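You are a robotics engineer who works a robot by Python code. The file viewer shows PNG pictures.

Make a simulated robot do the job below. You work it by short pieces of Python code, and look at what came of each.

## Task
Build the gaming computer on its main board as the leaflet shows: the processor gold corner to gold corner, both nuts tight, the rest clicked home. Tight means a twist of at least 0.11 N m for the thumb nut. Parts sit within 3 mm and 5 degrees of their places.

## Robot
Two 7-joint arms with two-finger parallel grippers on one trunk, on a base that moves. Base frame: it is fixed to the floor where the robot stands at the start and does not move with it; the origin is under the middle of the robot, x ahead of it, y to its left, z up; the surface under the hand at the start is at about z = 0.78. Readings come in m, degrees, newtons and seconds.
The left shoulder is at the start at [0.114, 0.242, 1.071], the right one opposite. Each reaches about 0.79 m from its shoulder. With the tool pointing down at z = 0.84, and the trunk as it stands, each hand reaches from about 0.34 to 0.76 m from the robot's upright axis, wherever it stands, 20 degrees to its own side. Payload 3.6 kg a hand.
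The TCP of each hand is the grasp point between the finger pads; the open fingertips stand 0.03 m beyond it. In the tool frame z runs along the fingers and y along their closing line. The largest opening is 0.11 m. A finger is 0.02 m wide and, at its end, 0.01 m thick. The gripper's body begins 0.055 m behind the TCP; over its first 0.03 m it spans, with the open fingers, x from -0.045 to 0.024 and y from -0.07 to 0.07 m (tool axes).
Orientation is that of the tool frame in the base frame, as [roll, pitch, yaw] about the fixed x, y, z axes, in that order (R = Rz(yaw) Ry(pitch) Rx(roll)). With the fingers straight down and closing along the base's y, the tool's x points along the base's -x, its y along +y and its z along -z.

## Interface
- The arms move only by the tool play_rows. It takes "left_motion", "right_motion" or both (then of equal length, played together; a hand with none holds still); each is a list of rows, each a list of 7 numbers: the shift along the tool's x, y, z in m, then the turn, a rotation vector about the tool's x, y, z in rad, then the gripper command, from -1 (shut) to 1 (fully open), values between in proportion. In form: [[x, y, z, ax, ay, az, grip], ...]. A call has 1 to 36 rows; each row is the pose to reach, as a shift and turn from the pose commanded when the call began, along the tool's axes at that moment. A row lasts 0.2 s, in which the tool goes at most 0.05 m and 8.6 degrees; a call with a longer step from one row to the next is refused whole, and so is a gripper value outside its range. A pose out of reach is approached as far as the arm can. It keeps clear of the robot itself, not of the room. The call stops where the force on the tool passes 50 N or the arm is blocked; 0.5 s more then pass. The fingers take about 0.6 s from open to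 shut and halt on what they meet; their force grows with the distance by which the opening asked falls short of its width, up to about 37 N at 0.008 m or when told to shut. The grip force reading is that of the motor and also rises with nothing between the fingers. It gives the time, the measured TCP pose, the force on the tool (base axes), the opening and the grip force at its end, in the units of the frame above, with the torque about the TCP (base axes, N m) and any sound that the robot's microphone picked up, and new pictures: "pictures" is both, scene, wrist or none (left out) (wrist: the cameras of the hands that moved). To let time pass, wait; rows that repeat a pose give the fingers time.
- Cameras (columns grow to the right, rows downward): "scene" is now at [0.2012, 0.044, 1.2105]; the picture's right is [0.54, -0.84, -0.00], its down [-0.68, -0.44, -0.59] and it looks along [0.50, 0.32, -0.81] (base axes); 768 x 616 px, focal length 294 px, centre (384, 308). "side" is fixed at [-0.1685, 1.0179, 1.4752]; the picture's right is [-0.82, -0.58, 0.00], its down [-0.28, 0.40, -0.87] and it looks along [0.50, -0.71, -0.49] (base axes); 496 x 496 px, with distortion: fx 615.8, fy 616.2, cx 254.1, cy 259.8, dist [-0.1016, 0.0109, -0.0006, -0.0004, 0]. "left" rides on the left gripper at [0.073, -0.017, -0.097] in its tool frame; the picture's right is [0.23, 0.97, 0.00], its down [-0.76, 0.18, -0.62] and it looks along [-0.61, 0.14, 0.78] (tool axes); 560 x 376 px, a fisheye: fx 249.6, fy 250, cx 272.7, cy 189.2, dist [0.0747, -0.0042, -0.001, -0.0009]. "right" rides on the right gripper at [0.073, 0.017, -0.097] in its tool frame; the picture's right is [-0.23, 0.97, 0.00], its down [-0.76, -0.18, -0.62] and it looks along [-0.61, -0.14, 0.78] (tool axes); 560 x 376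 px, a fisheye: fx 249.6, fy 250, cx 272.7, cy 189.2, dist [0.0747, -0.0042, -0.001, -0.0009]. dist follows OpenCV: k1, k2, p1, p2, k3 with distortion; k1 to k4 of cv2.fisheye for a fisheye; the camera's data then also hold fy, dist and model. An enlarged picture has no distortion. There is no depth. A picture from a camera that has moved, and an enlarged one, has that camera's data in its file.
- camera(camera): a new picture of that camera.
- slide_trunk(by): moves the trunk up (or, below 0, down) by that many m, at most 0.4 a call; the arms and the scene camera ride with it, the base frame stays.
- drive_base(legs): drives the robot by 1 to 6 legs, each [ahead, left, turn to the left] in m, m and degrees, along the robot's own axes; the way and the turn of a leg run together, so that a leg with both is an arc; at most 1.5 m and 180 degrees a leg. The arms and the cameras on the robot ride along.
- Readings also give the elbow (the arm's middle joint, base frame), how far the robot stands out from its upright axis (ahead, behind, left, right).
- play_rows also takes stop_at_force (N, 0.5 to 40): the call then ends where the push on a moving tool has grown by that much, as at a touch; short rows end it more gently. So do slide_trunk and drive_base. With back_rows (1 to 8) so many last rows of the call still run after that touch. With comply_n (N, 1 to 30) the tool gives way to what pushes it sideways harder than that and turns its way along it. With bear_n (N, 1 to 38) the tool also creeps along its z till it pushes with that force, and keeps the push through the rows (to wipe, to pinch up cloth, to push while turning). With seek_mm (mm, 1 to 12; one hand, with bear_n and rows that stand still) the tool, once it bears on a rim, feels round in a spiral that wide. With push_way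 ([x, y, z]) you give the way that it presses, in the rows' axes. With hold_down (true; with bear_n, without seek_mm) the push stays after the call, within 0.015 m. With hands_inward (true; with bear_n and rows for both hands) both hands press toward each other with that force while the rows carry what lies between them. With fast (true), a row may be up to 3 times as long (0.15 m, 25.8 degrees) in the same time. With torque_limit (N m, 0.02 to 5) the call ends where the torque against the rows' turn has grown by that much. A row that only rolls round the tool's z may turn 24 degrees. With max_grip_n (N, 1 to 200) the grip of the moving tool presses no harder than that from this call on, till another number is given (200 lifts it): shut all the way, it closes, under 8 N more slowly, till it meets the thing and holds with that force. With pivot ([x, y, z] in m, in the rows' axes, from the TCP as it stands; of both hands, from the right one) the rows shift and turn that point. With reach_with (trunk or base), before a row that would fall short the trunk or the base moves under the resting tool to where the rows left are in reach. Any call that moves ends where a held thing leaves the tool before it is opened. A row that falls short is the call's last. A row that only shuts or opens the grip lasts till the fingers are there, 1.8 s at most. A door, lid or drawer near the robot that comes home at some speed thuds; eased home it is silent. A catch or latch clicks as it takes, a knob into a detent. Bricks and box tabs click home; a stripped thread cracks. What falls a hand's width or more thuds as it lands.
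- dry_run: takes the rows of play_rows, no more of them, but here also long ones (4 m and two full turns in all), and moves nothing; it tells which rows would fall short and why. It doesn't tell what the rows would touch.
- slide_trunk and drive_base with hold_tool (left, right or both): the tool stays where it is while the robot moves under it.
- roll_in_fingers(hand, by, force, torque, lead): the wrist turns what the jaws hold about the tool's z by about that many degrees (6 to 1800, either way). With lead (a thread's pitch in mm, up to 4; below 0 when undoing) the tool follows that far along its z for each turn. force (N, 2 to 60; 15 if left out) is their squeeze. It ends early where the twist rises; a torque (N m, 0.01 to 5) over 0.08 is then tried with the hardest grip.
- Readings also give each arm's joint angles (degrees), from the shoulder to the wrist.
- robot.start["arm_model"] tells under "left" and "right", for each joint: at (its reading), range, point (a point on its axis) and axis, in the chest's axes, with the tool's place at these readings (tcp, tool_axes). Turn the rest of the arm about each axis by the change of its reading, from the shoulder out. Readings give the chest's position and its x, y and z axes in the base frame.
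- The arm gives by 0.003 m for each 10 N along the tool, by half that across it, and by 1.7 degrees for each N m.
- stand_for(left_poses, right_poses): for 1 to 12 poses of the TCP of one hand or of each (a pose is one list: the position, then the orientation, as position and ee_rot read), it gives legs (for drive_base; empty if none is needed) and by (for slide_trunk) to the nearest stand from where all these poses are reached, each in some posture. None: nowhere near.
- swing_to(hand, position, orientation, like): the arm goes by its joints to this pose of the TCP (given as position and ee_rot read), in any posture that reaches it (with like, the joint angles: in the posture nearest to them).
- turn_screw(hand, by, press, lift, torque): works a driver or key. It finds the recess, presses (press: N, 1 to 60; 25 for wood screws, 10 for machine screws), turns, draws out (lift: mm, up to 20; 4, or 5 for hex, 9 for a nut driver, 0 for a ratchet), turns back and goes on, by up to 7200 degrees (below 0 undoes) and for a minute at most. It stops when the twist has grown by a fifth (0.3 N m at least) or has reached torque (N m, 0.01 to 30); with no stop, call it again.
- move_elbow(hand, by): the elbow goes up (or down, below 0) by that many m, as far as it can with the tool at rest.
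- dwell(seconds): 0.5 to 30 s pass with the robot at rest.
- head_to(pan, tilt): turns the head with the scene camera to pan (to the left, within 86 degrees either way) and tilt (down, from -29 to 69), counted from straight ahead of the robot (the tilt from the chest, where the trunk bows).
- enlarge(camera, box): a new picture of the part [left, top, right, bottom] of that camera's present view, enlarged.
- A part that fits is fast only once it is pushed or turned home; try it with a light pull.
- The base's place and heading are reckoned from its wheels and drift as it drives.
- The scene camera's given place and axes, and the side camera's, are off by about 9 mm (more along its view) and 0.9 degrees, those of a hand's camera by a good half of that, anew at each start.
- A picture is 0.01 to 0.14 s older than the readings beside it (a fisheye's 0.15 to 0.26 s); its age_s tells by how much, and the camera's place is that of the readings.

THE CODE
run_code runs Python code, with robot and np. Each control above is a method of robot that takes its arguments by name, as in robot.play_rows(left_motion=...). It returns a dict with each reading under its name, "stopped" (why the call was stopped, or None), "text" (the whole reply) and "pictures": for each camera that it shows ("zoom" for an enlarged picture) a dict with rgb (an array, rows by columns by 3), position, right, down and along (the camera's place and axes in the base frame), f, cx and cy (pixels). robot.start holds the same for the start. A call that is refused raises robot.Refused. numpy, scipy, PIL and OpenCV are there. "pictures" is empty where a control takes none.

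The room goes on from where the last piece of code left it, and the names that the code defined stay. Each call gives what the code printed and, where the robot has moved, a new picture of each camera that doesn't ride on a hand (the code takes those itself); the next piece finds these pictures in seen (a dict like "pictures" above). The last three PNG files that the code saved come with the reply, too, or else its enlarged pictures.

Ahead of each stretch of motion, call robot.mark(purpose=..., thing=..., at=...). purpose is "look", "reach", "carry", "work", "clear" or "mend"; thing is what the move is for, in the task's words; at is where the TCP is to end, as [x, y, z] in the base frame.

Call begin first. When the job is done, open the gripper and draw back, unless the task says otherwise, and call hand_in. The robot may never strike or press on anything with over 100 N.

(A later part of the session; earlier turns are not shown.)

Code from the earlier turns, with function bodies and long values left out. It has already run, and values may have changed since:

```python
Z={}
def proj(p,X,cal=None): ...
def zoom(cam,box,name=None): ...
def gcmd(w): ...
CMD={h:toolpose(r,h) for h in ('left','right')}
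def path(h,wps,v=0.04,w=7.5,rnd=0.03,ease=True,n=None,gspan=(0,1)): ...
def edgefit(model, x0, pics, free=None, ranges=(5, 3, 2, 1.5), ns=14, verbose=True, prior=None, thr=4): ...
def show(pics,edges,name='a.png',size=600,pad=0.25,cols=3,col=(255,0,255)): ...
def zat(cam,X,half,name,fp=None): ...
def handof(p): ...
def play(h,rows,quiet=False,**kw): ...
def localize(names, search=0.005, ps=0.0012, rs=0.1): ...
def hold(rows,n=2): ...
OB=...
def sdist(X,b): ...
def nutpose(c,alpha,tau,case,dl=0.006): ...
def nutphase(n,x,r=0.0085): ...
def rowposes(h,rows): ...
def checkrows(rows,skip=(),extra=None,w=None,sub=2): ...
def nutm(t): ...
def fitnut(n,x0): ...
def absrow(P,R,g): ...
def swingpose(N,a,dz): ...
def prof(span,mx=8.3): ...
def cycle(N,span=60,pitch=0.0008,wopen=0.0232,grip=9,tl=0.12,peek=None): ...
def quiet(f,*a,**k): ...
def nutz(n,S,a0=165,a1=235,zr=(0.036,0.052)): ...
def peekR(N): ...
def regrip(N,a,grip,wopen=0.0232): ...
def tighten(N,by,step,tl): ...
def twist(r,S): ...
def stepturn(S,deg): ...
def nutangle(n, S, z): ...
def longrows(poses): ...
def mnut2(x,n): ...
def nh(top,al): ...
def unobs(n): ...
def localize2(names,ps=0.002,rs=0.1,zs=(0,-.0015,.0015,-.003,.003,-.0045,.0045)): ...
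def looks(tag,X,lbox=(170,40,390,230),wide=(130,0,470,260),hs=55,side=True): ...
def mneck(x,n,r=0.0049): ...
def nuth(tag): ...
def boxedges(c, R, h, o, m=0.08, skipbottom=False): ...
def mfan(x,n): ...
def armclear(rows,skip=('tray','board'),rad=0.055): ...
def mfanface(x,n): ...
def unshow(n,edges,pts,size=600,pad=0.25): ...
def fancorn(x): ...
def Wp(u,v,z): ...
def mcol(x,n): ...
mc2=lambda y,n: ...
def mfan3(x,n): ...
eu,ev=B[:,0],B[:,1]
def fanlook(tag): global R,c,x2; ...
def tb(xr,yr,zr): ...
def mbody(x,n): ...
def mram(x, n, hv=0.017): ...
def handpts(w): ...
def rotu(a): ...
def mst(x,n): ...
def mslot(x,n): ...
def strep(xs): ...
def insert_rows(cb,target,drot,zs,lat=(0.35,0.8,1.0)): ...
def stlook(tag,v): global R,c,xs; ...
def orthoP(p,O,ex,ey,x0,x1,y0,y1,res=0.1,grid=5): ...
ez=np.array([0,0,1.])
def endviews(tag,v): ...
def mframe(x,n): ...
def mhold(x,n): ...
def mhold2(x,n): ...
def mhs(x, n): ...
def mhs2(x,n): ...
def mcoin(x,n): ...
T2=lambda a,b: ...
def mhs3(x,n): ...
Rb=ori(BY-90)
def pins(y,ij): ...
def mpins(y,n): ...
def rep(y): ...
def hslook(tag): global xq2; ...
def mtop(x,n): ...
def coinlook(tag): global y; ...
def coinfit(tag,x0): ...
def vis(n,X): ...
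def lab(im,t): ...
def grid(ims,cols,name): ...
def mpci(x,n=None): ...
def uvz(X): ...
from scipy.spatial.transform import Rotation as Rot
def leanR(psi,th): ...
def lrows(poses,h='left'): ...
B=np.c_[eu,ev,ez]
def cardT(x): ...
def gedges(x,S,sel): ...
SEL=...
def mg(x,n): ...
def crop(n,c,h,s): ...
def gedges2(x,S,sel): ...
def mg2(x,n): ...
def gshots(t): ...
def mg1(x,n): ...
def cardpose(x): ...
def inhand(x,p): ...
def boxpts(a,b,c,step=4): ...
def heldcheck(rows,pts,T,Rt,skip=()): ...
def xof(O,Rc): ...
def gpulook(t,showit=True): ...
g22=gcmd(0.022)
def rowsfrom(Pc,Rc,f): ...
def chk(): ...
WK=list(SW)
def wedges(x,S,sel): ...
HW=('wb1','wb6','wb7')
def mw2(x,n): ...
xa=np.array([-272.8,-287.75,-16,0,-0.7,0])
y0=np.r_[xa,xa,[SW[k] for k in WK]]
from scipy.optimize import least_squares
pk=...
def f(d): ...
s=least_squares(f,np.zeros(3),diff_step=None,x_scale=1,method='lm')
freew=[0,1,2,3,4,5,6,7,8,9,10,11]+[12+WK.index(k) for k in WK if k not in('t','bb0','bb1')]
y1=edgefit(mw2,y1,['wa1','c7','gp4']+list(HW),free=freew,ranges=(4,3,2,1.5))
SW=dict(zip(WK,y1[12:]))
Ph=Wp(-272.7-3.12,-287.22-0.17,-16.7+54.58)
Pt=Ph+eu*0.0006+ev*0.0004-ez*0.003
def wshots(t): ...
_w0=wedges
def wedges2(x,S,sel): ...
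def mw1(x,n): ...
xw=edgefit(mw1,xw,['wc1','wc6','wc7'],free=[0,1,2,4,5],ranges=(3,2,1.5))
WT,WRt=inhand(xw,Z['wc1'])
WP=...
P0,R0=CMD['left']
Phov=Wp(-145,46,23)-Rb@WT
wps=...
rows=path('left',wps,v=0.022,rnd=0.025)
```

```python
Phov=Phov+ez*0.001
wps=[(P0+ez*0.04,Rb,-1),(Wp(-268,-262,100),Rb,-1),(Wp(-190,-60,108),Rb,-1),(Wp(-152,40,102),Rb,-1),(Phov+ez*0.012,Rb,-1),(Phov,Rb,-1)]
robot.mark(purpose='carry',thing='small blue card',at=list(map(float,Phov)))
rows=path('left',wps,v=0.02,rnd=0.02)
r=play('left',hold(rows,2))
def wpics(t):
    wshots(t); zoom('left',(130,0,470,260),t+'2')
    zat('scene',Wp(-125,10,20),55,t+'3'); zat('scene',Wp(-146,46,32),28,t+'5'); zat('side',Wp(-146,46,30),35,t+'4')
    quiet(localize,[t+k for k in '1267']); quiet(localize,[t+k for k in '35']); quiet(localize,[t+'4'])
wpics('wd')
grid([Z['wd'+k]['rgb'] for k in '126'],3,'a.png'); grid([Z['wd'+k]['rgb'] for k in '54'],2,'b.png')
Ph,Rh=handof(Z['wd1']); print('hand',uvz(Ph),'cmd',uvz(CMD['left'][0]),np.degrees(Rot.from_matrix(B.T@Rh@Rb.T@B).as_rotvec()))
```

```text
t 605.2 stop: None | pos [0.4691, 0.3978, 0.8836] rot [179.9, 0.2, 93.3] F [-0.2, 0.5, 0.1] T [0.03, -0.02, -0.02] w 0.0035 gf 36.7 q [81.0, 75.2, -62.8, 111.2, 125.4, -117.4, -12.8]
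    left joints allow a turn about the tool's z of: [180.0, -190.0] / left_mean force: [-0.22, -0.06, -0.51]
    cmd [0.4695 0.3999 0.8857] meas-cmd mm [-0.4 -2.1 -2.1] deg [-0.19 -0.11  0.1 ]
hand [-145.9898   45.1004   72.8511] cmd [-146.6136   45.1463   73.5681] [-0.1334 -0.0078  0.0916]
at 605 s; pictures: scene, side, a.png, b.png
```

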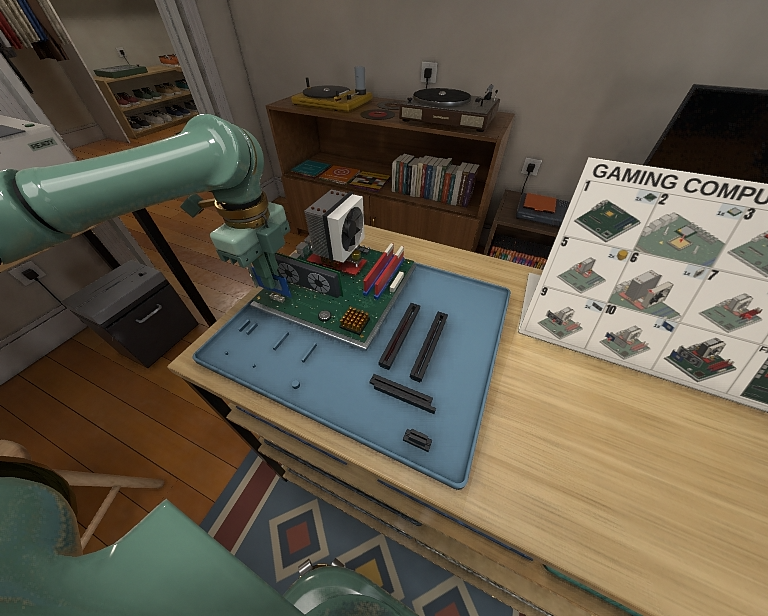

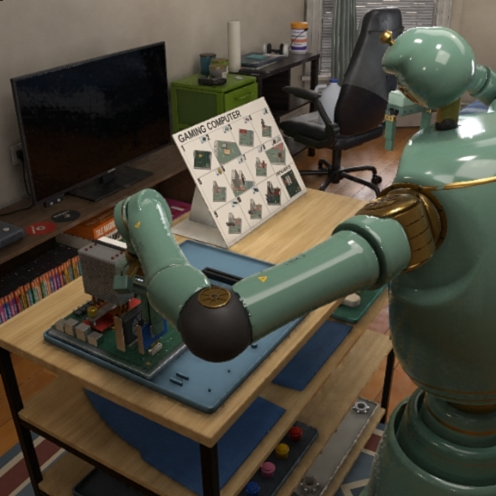

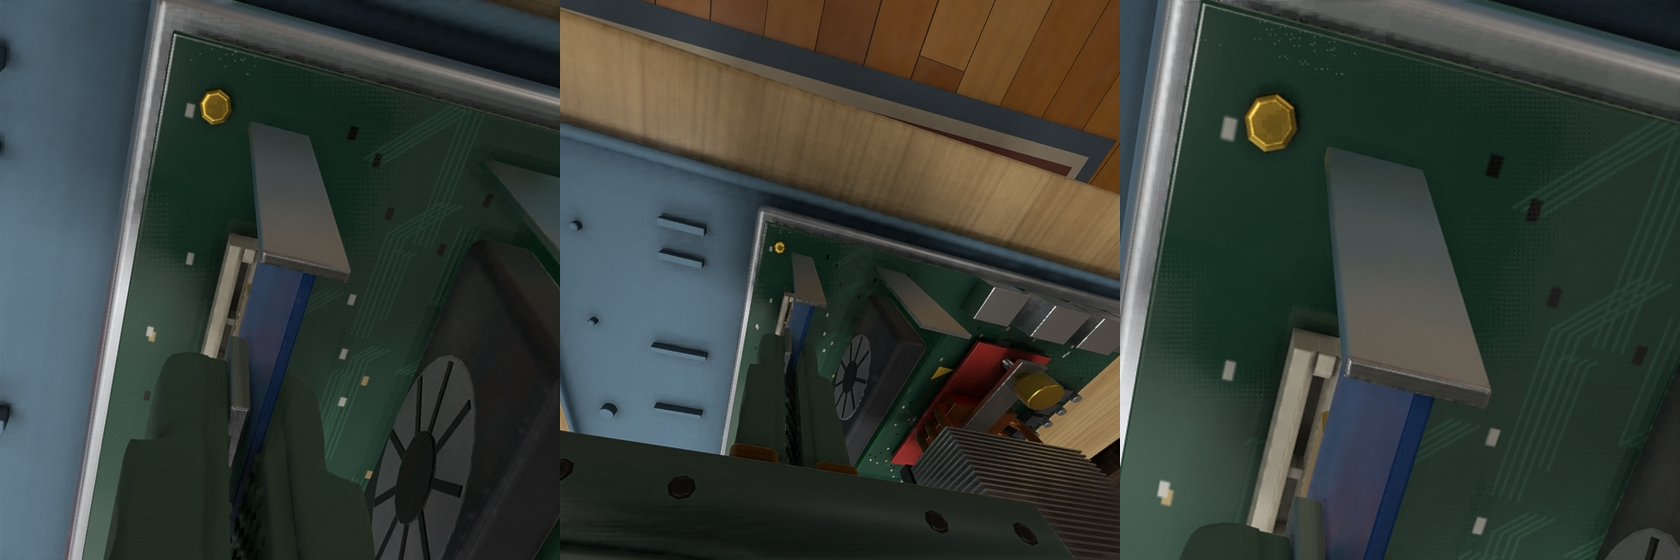

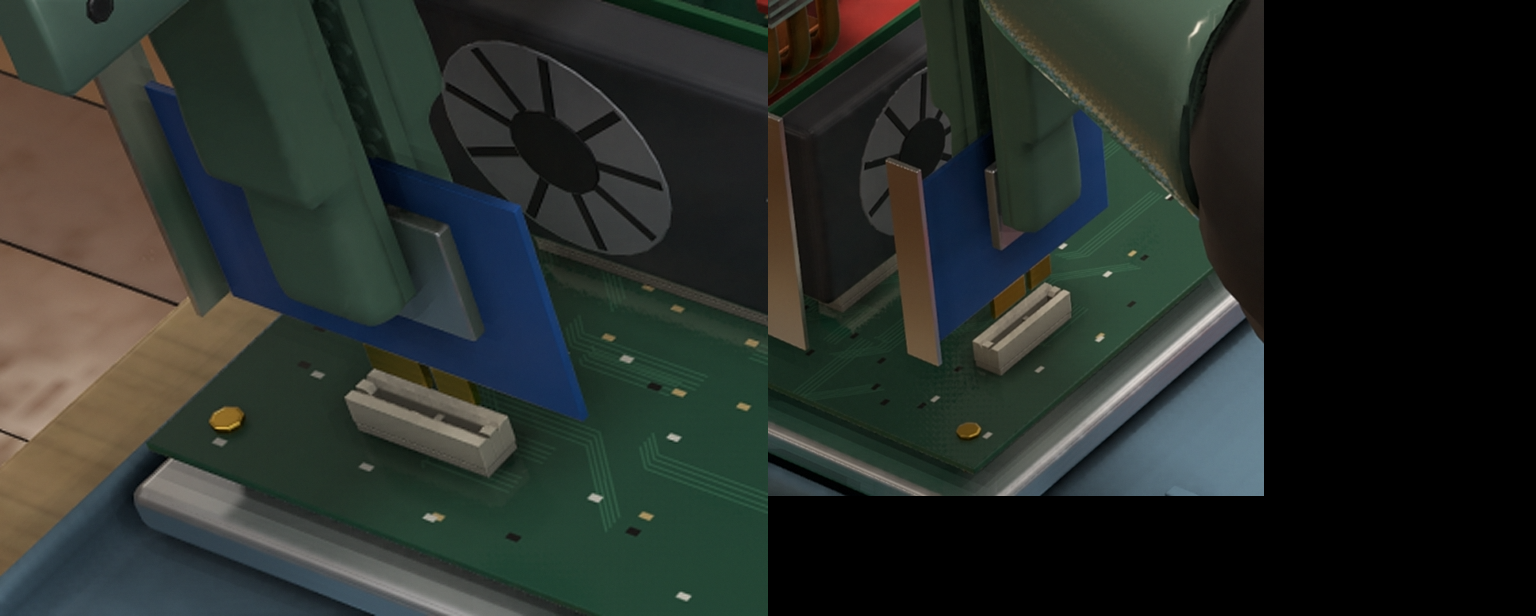

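```python
def wfit(t,xp,showit=True):
    SEL[t+'1']=[('topB',12,32),'brT0',('brR1',2,55),'brB1']
    SEL[t+'6']=[('topB',12,32),'brT0',('brR1',2,55),'brB1']
    SEL[t+'7']=[('topB',12,22),'chT1']
    SEL[t+'5']=[('topB',-33,-12),('endB',2,43),('botF',-33,-14),('botF',14,37),('joint',2,42),('brF1',2,45)]
    SEL[t+'4']=[('topB',14,22),('endF',2,35),('botF',-33,-14),('botF',14,30),('brR1',2,55),('brF0',2,55),'brB1','brT0']
    x=edgefit(mw1,xp,[t+k for k in '16754'],free=[0,1,2],ranges=(6,4,3))
    x=edgefit(mw1,x,[t+k for k in '16754'],ranges=(3,2,1.5))
    if showit:
        def ed(n):
            Q=cardT(x); return mw1(x,n)+[(Q(-0.8,-11,0),Q(-0.8,-11,-7.5)),(Q(-0.8,11,0),Q(-0.8,11,-7.5)),(Q(-0.8,-11,-7.5),Q(-0.8,11,-7.5))]
        show([t+k for k in '6754'],ed,'a.png',size=800,pad=0.15,cols=2)
    return x
xp=xof(Ph+Rh@WT,Rh@WRt); print('pred',xp)
xw=wfit('wd',xp)
ims=[lab((255*(orthoP(Z[n],Wp(xw[0]-0.8,0,0),ev,ez,25,67,2,30,res=0.05,grid=2)/255.)**0.7).astype(np.uint8),n) for n in ('wd5','wd4')]
grid(ims,2,'b.png')
```

```text
pred [-144.3708   45.8413   23.2814    0.1539   -0.3267   -0.1052]
fit [-143.9315   45.2047   21.4653    0.1539   -0.3267   -0.1052] {'wd1': (84, 0.18), 'wd6': (72, 0.34), 'wd7': (40, 0.13), 'wd5': (57, 0.16), 'wd4': (92, 1.84)}
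fit [-143.9026   45.2393   21.5521    0.1749   -0.3835   -0.1015] {'wd1': (83, 0.12), 'wd6': (71, 0.34), 'wd7': (38, 0.13), 'wd5': (59, 0.14), 'wd4': (44, 1.16)}
at 605 s; pictures: a.png, b.png
```

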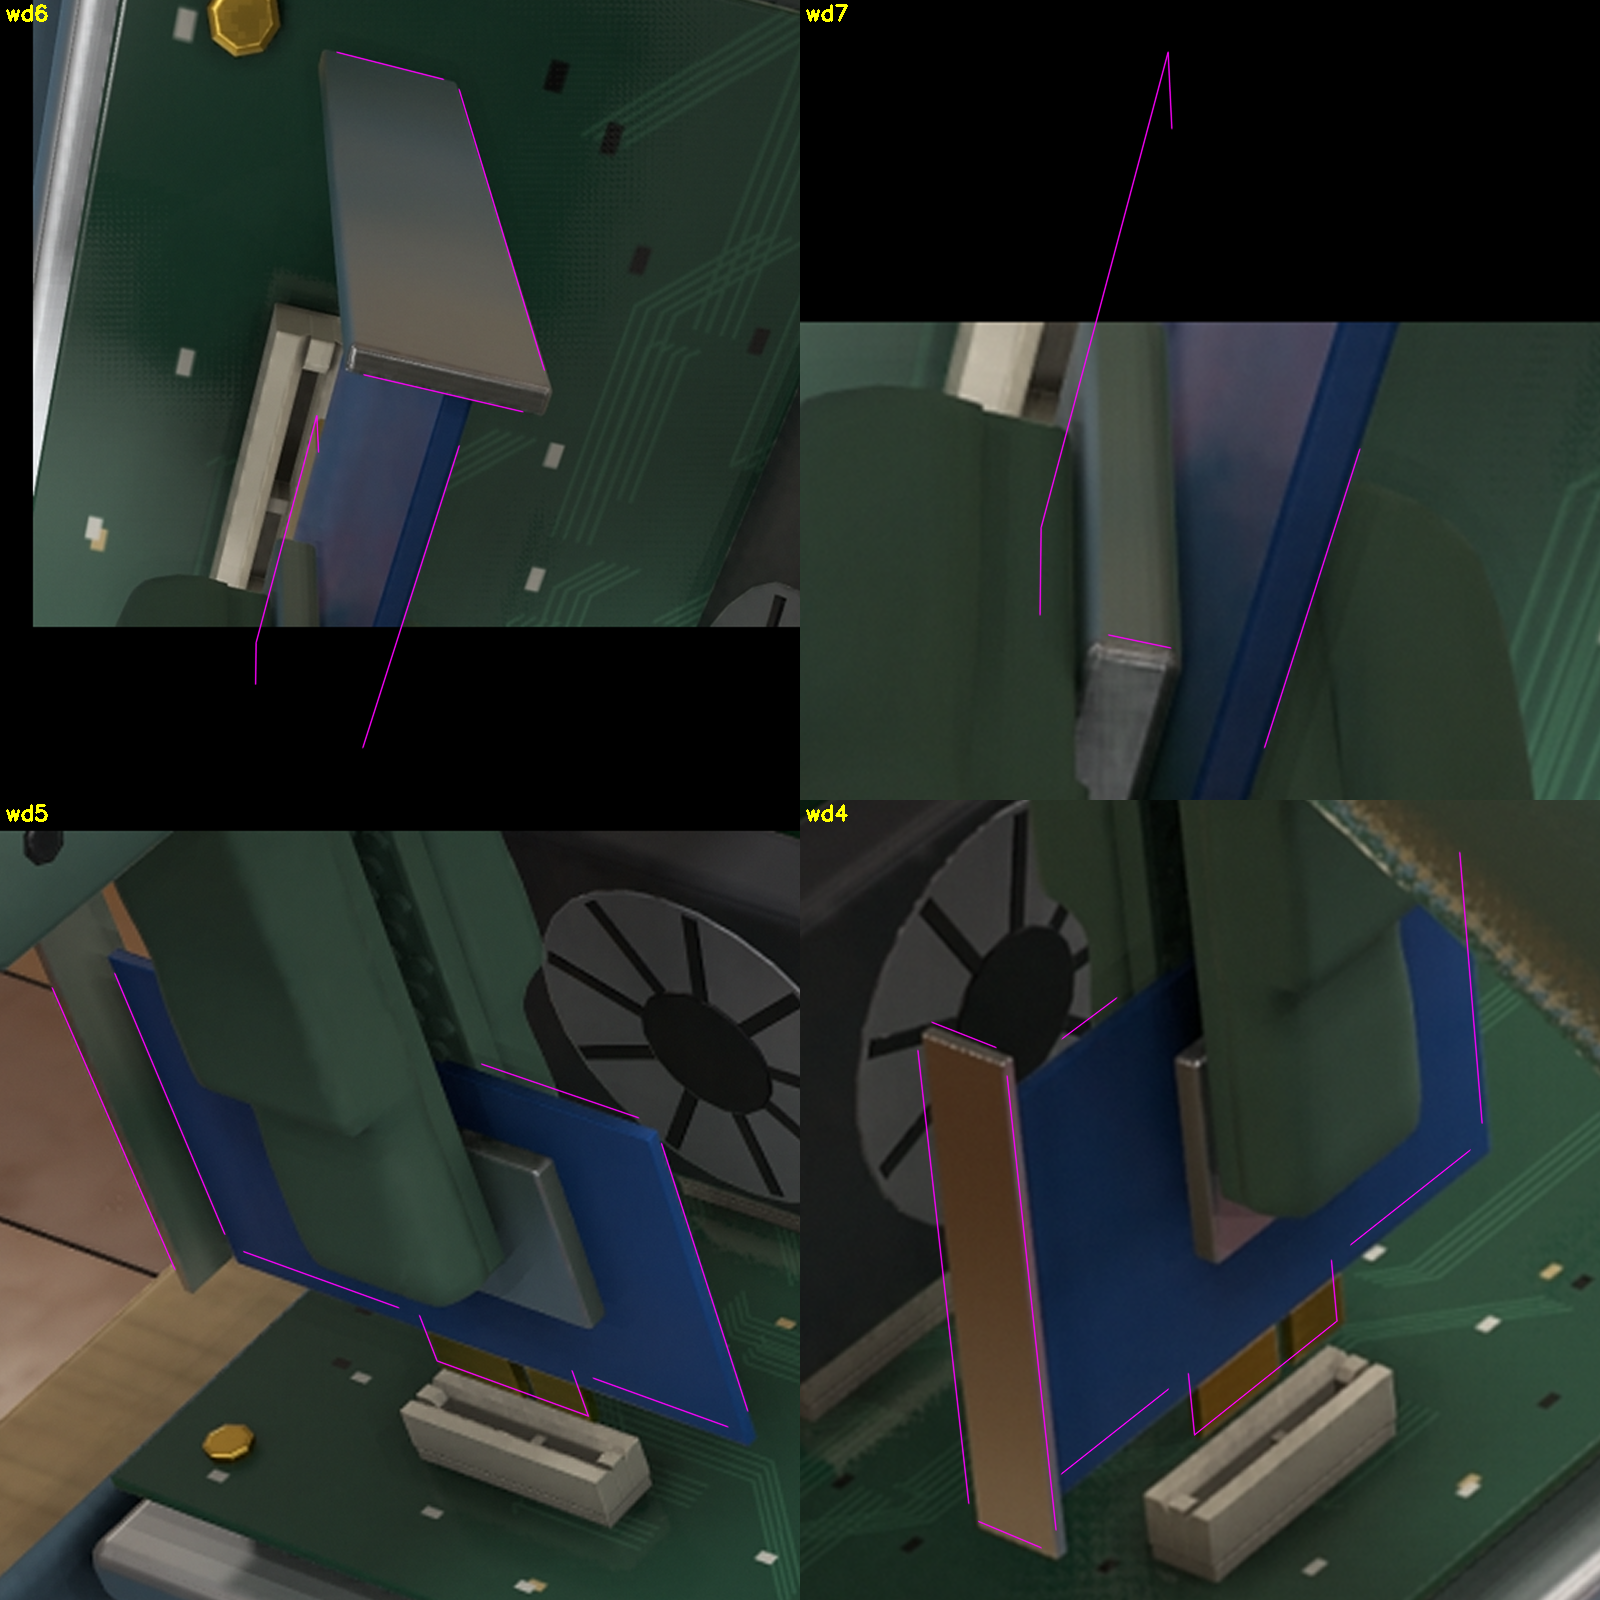

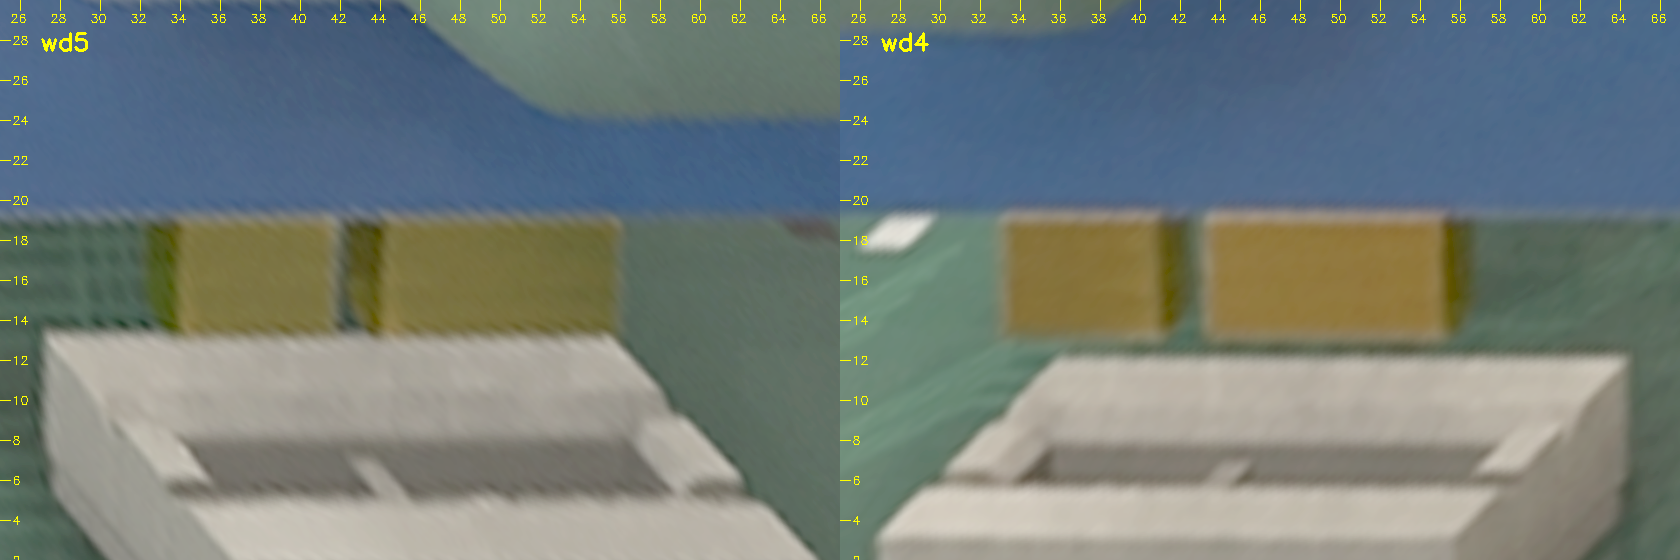

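```python
xw=wfit('wd',np.array([-144.2,44.65,19.85,0.1,-0.3,-0.1]))
print(np.round(B.T@(Wp(*xw[:3])-Ph)*1000,2))
```

```text
fit [-143.9093   45.163    21.2       0.1      -0.3      -0.1   ] {'wd1': (84, 0.21), 'wd6': (70, 0.12), 'wd7': (28, 0.16), 'wd5': (70, 0.31), 'wd4': (100, 2.23)}
fit [-143.8993   45.2442   21.5932    0.1704   -0.3954   -0.0936] {'wd1': (83, 0.12), 'wd6': (71, 0.34), 'wd7': (39, 0.1), 'wd5': (59, 0.15), 'wd4': (46, 1.21)}
[  2.09   0.14 -51.26]
at 605 s; pictures: a.png
```

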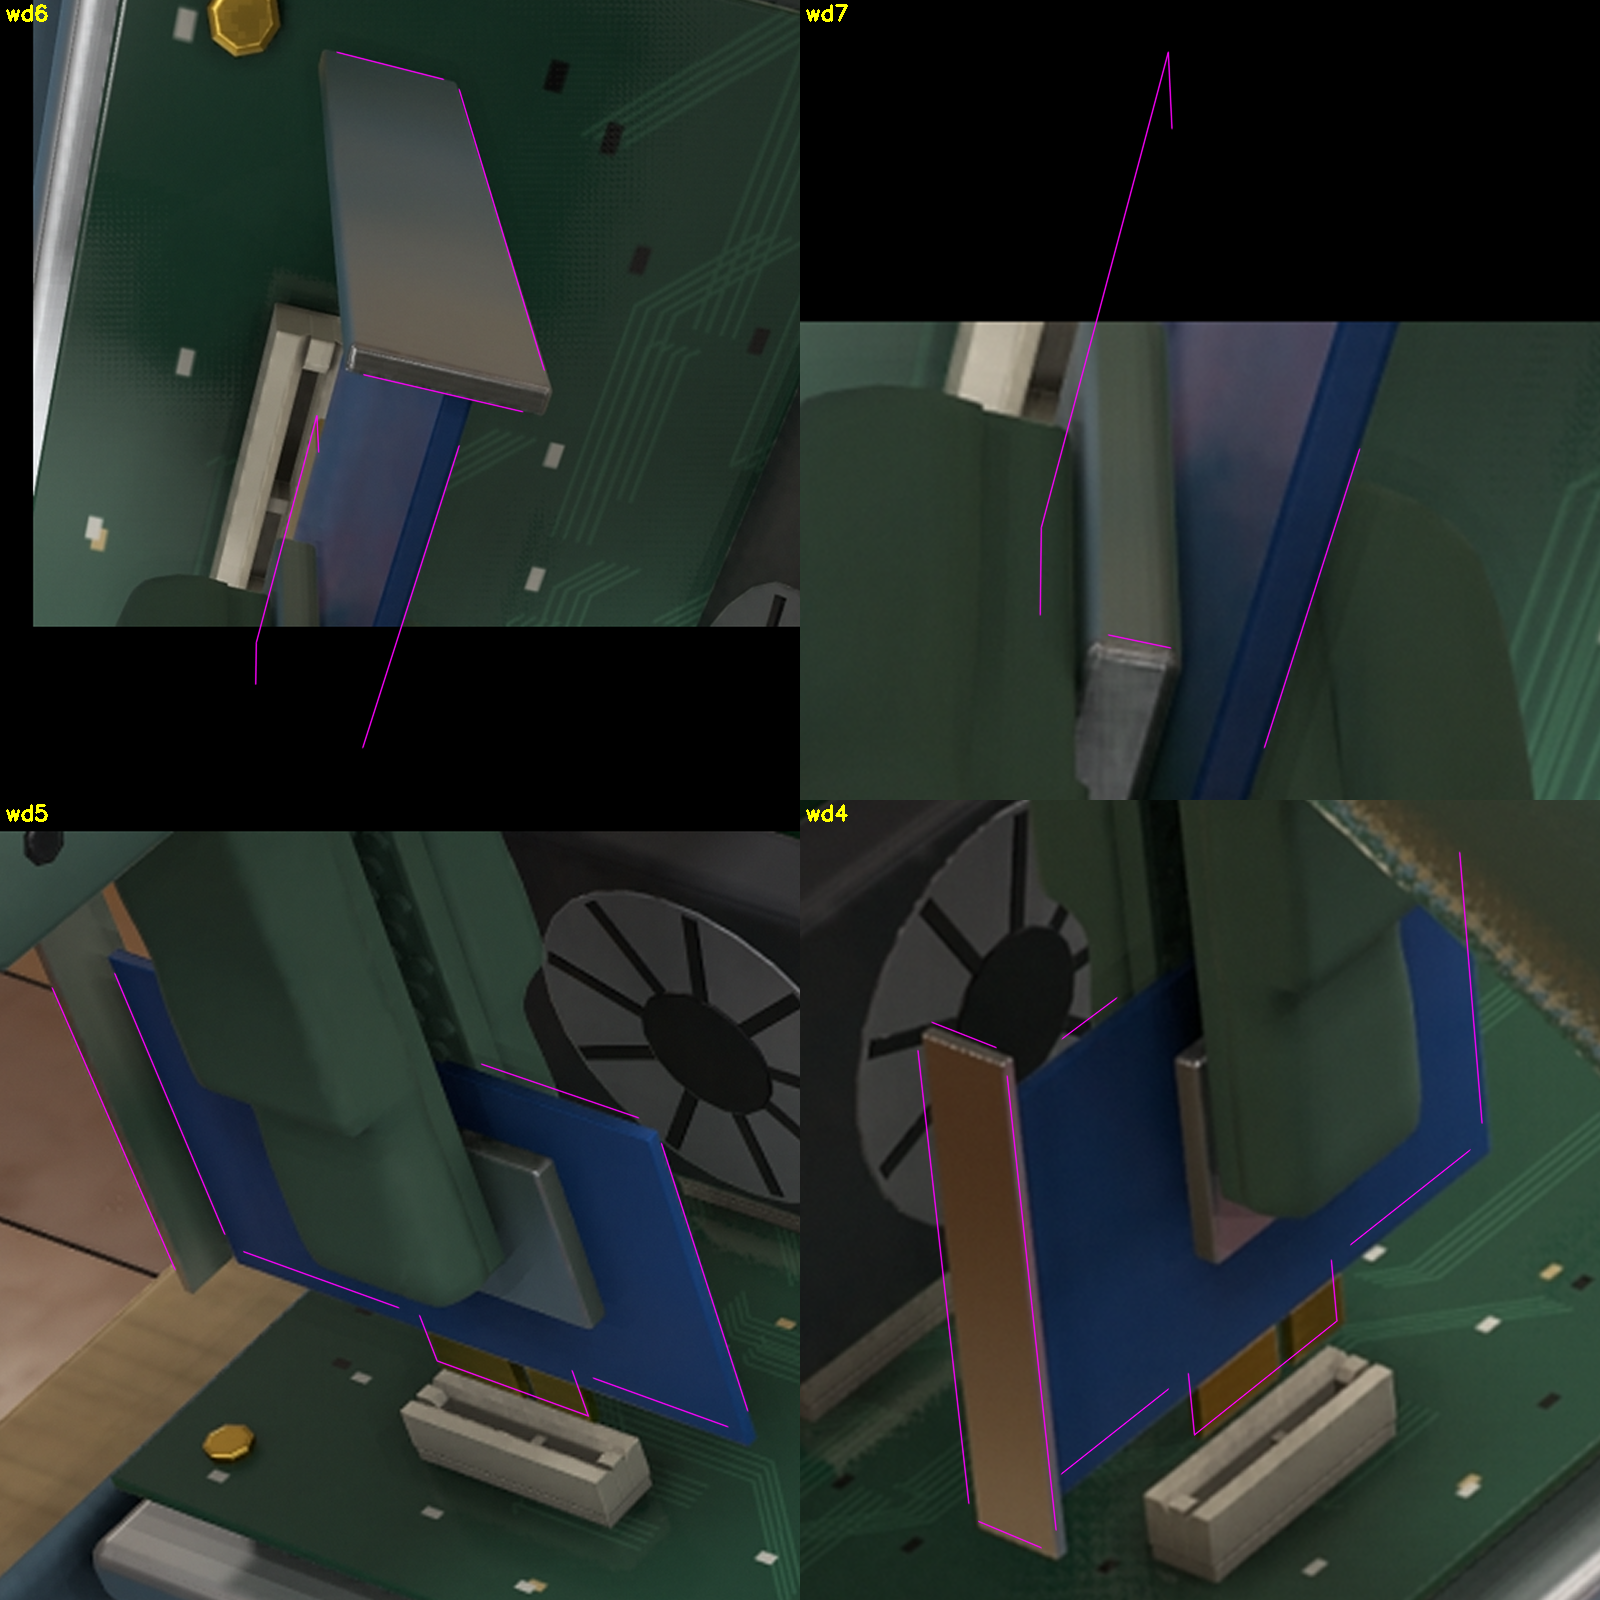

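```python
xs=edgefit(mw1,np.array([-144.2,44.65,19.85,0.1,-0.3,-0.1]),['wd5','wd4'],ranges=(4,3,2,1.5))
def slotE(n):
    E=[]
    c=[(-140.9,31.7),(-140.9,60.3),(-149.1,60.3),(-149.1,31.7)]
    for i in range(4): E.append((Wp(*c[i],8),Wp(*c[(i+1)%4],8)))
    return E
def ed(n):
    Q=cardT(xs); return mw1(xs,n)+slotE(n)+[(Q(-0.8,-11,0),Q(-0.8,-11,-6.5)),(Q(-0.8,11,0),Q(-0.8,11,-6.5)),(Q(-0.8,-11,-6.5),Q(-0.8,11,-6.5))]
show(['wd6','wd1','wd5','wd4'],ed,'a.png',size=800,pad=0.15,cols=2)
localize(['wd1','wd2','wd6','wd7']); localize(['wd3','wd5']); localize(['wd4'])
```

```text
fit [-144.6017   44.8899   20.1128    0.5335    0.7078    0.3218] {'wd5': (87, 0.39), 'wd4': (148, 0.3)}
wd1 7 matched 7 shift mm [-0.01  0.01]
wd2 19 matched 19 shift mm [-0.06  0.07]
wd6 4 matched 4 shift mm [ 0.02 -0.01]
wd7 4 matched 4 shift mm [ 0.01 -0.01]
localized ['wd1', 'wd2', 'wd6', 'wd7'] [ 2.78 -1.59 -1.33] [0.088 0.028 0.043] rms 0.17
wd3 37 matched 37 shift mm [-0.    0.01]
wd5 13 matched 13 shift mm [ 0.01 -0.  ]
localized ['wd3', 'wd5'] [-0.71 -0.39  0.4 ] [0.007 0.042 0.064] rms 0.07
wd4 4 matched 4 shift mm [ 0.01 -0.01]
localized ['wd4'] [-0.37 -0.12 -0.26] [-0.001 -0.009  0.047] rms 0.09
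at 605 s; pictures: a.png
```

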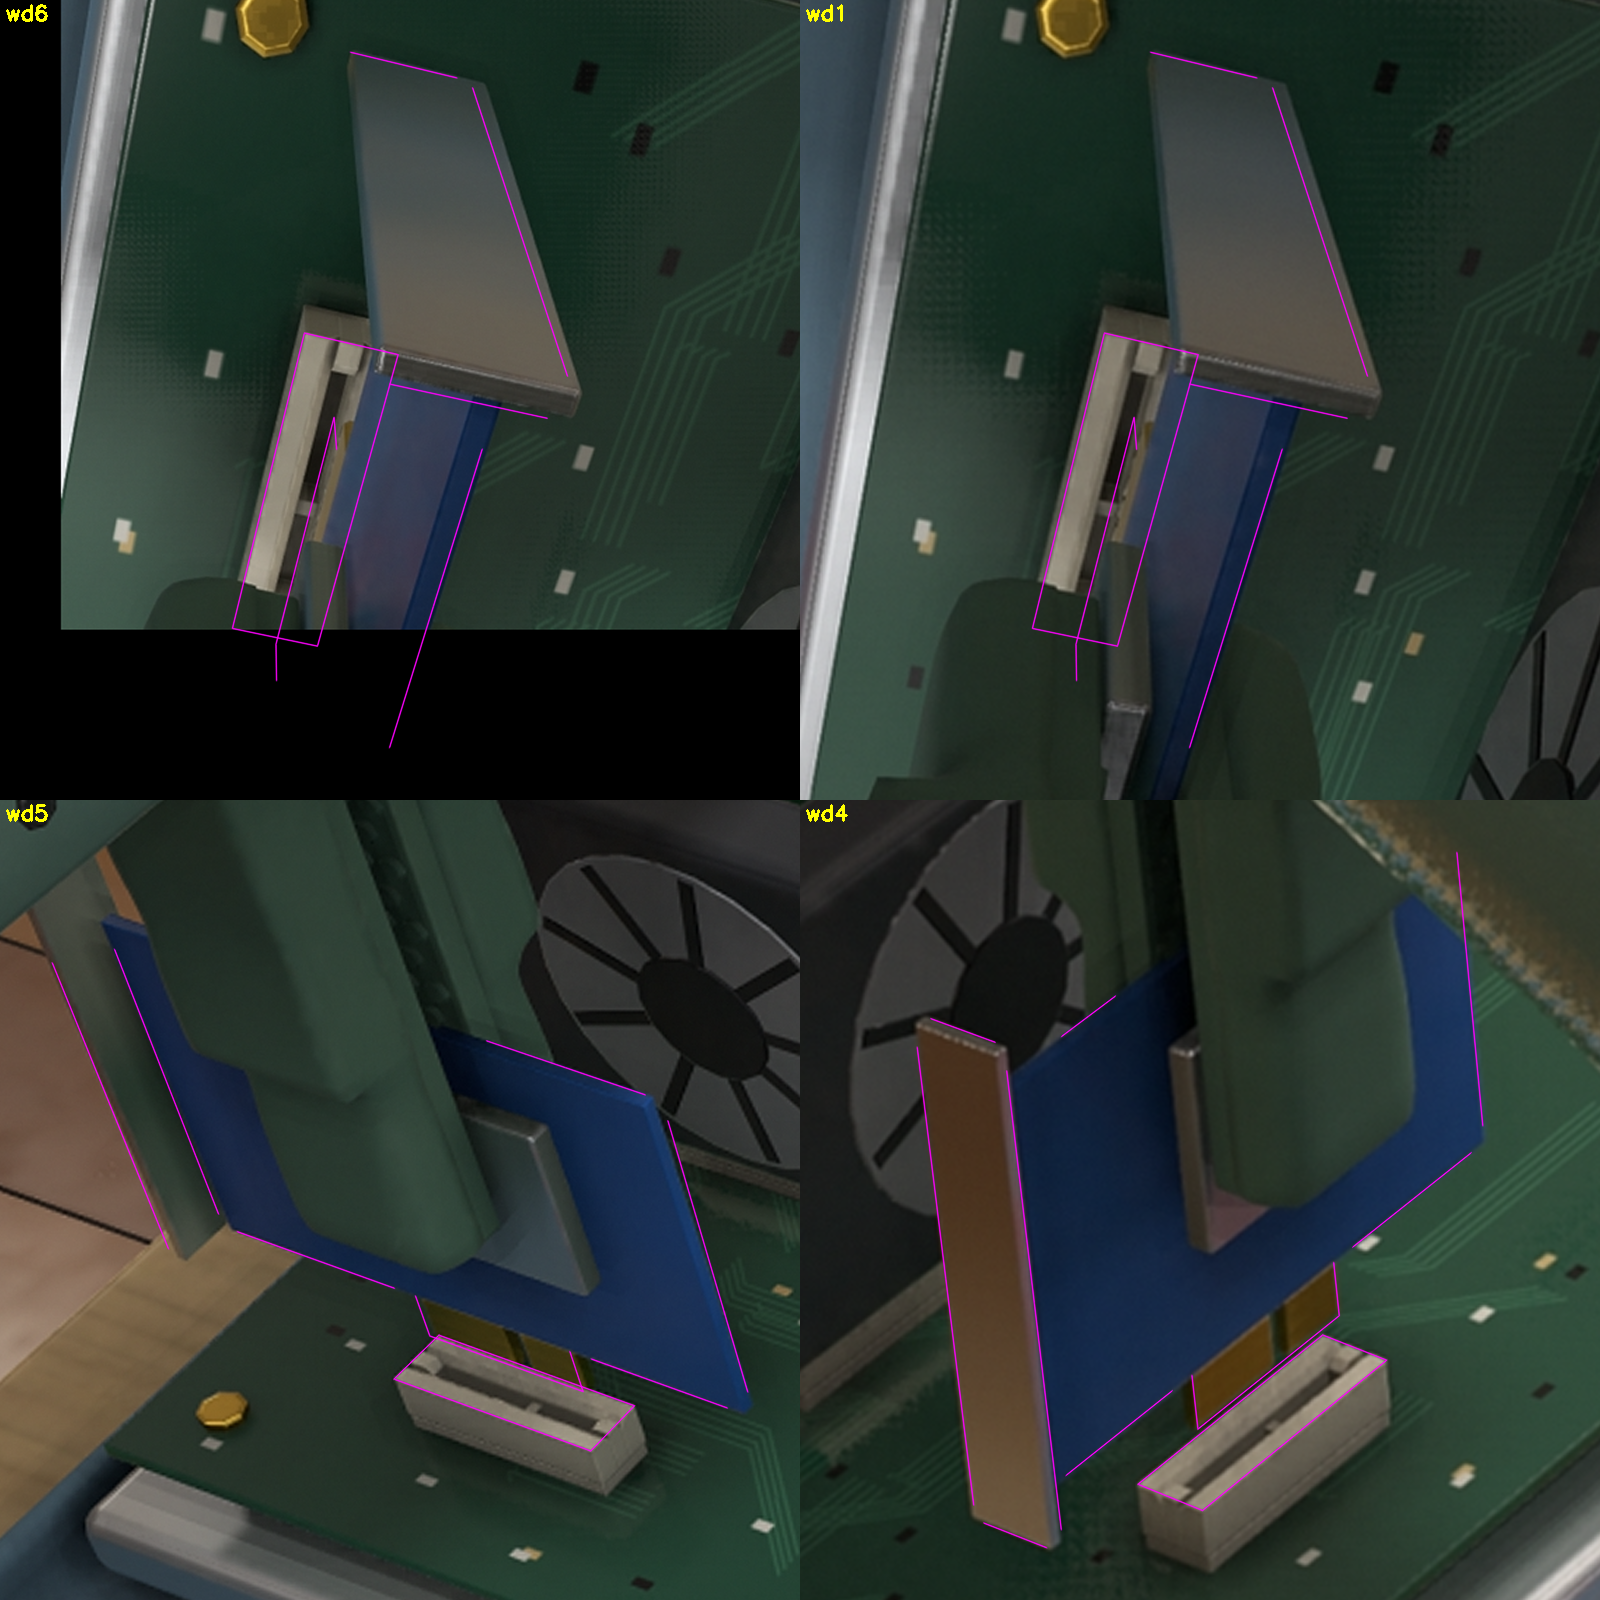

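```python
Ph,Rh=handof(Z['wd1'])
CMD['left']=(Ph.copy(),Rh.copy())
Pt=Ph+eu*(-0.001)+ev*0.00125-ez*0.003
robot.mark(purpose='carry',thing='small blue card',at=list(map(float,Pt)))
rows=path('left',[(Pt,Rh,-1)],v=0.0018)
r=play('left',hold(rows,2))
Ph0=Ph.copy()
def tabview(t,uf=-145.8):
    ims=[lab((255*(orthoP(Z[t+k],Wp(uf,0,0),ev,ez,25,67,0,24,res=0.05,grid=2)/255.)**0.7).astype(np.uint8),t+k) for k in '54']
    ims+=[lab((255*(orthoP(Z[t+'6'],Wp(0,0,zt_),ev,eu,25,67,-155,-135,res=0.05,grid=2)/255.)**0.7).astype(np.uint8),t+'6 z%.1f'%zt_) for zt_ in (10.2,16.7)]
    grid(ims,2,'a.png')
wpics('we'); tabview('we')
Ph,Rh=handof(Z['we1']); print('hand moved',np.round(B.T@(Ph-Ph0)*1000,2),np.degrees(Rot.from_matrix(B.T@Rh@Rb.T@B).as_rotvec()))
```

```text
t 606.5 stop: None | pos [0.4685, 0.3988, 0.8817] rot [179.9, 0.2, 93.3] F [0.2, 0.0, 0.1] T [-0.03, -0.02, 0.0] w 0.0035 gf 37.2 q [80.5, 75.4, -62.8, 111.2, 124.8, -116.8, -13.4]
    left joints allow a turn about the tool's z of: [180.0, -190.0] / left_mean force: [0.39, 0.12, -0.17]
    cmd [0.469  0.4011 0.882 ] meas-cmd mm [-0.5 -2.3 -0.3] deg [-0.07 -0.09 -0.01]
hand moved [-0.84  0.68 -3.42] [-0.1353 -0.0184  0.1318]
at 607 s; pictures: scene, side, a.png
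```

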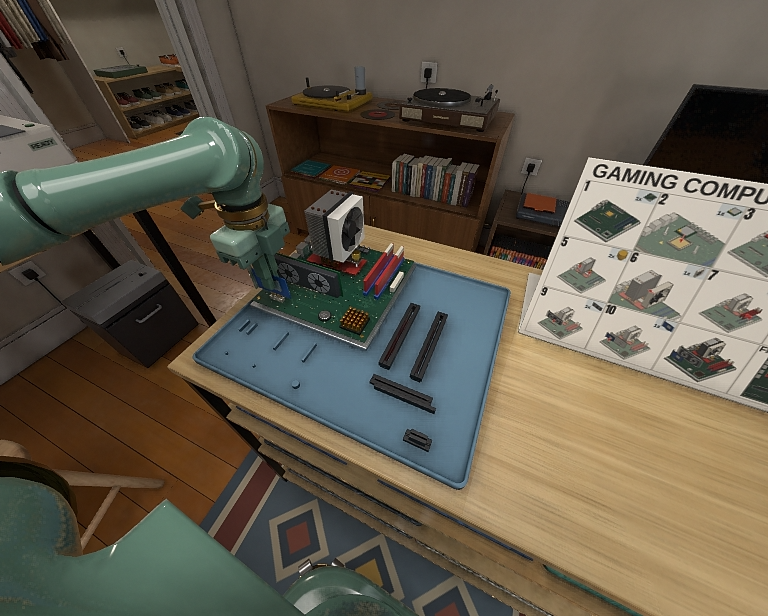

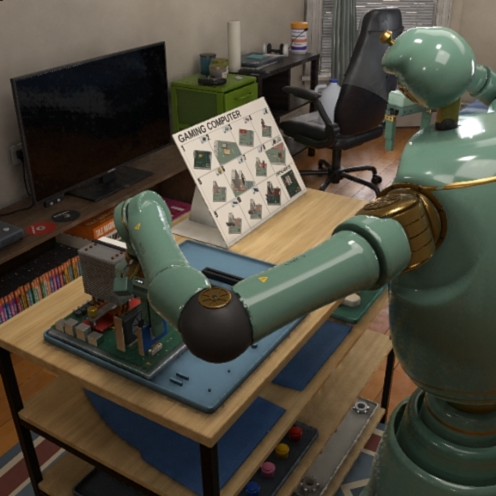

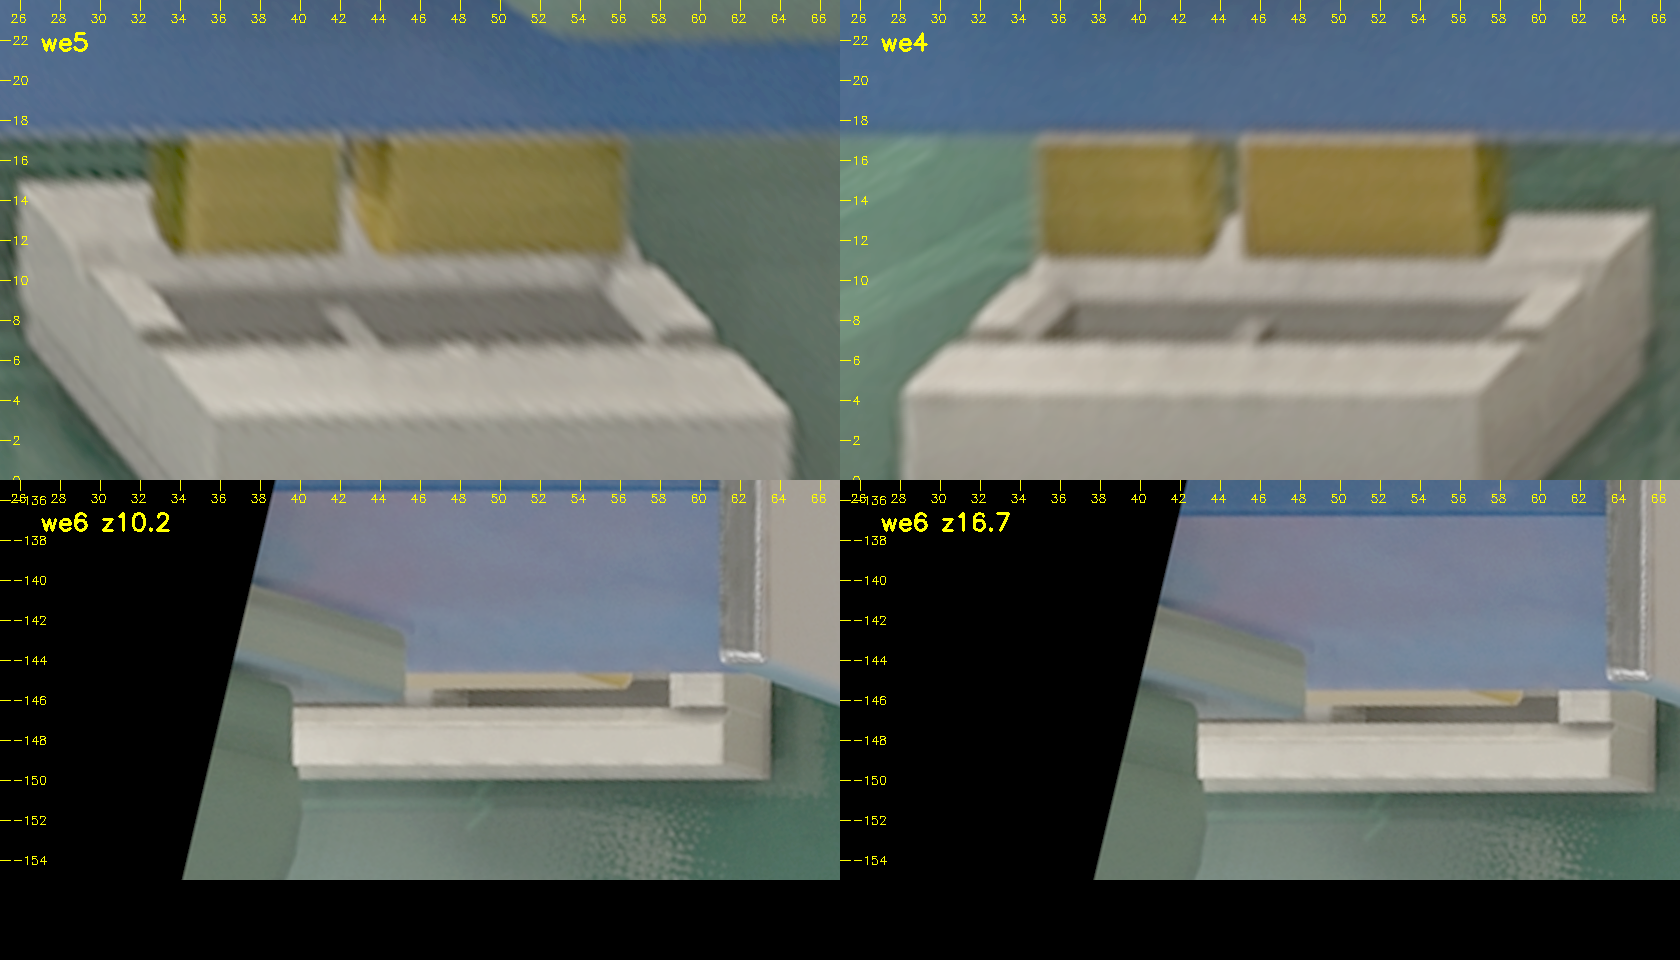

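```python
CMD['left']=(Ph.copy(),Rh.copy())
dl=eu*(-0.00025)+ev*0.0004
Pt=Ph+dl+ez*(-0.0145)
robot.mark(purpose='work',thing='small blue card',at=list(map(float,Ph+dl+ez*(-0.0085))))
rows=path('left',[(Ph+dl-ez*0.002,Rh,-1),(Pt,Rh,-1)],v=0.0017,rnd=0.001)
print(len(rows))
r=play('left',hold(rows,2))
Ph0=Ph.copy()
wpics('wf'); tabview('wf')
Ph,Rh=handof(Z['wf1']); print('hand moved',np.round(B.T@(Ph-Ph0)*1000,2),np.degrees(Rot.from_matrix(B.T@Rh@Rb.T@B).as_rotvec()))
```

```text
11
t 609.2 stop: None | pos [0.4684, 0.4001, 0.8733] rot [179.7, 0.1, 93.3] F [-1.5, 0.8, 14.0] T [-0.02, 0.07, 0.02] w 0.0035 gf 37.5 q [79.1, 75.4, -62.8, 110.9, 122.9, -114.9, -14.7]
    left joints allow a turn about the tool's z of: [160.0, -190.0] / heard: snap / left_mean force: [-1.44, 0.45, 13.02]
    cmd [0.469  0.4009 0.8671] meas-cmd mm [-0.6 -0.8  6.2] deg [ 0.05 -0.28 -0.03]
hand moved [-0.37  0.61 -8.33] [-0.0906 -0.221   0.0769]
at 609 s; pictures: scene, side, a.png
```

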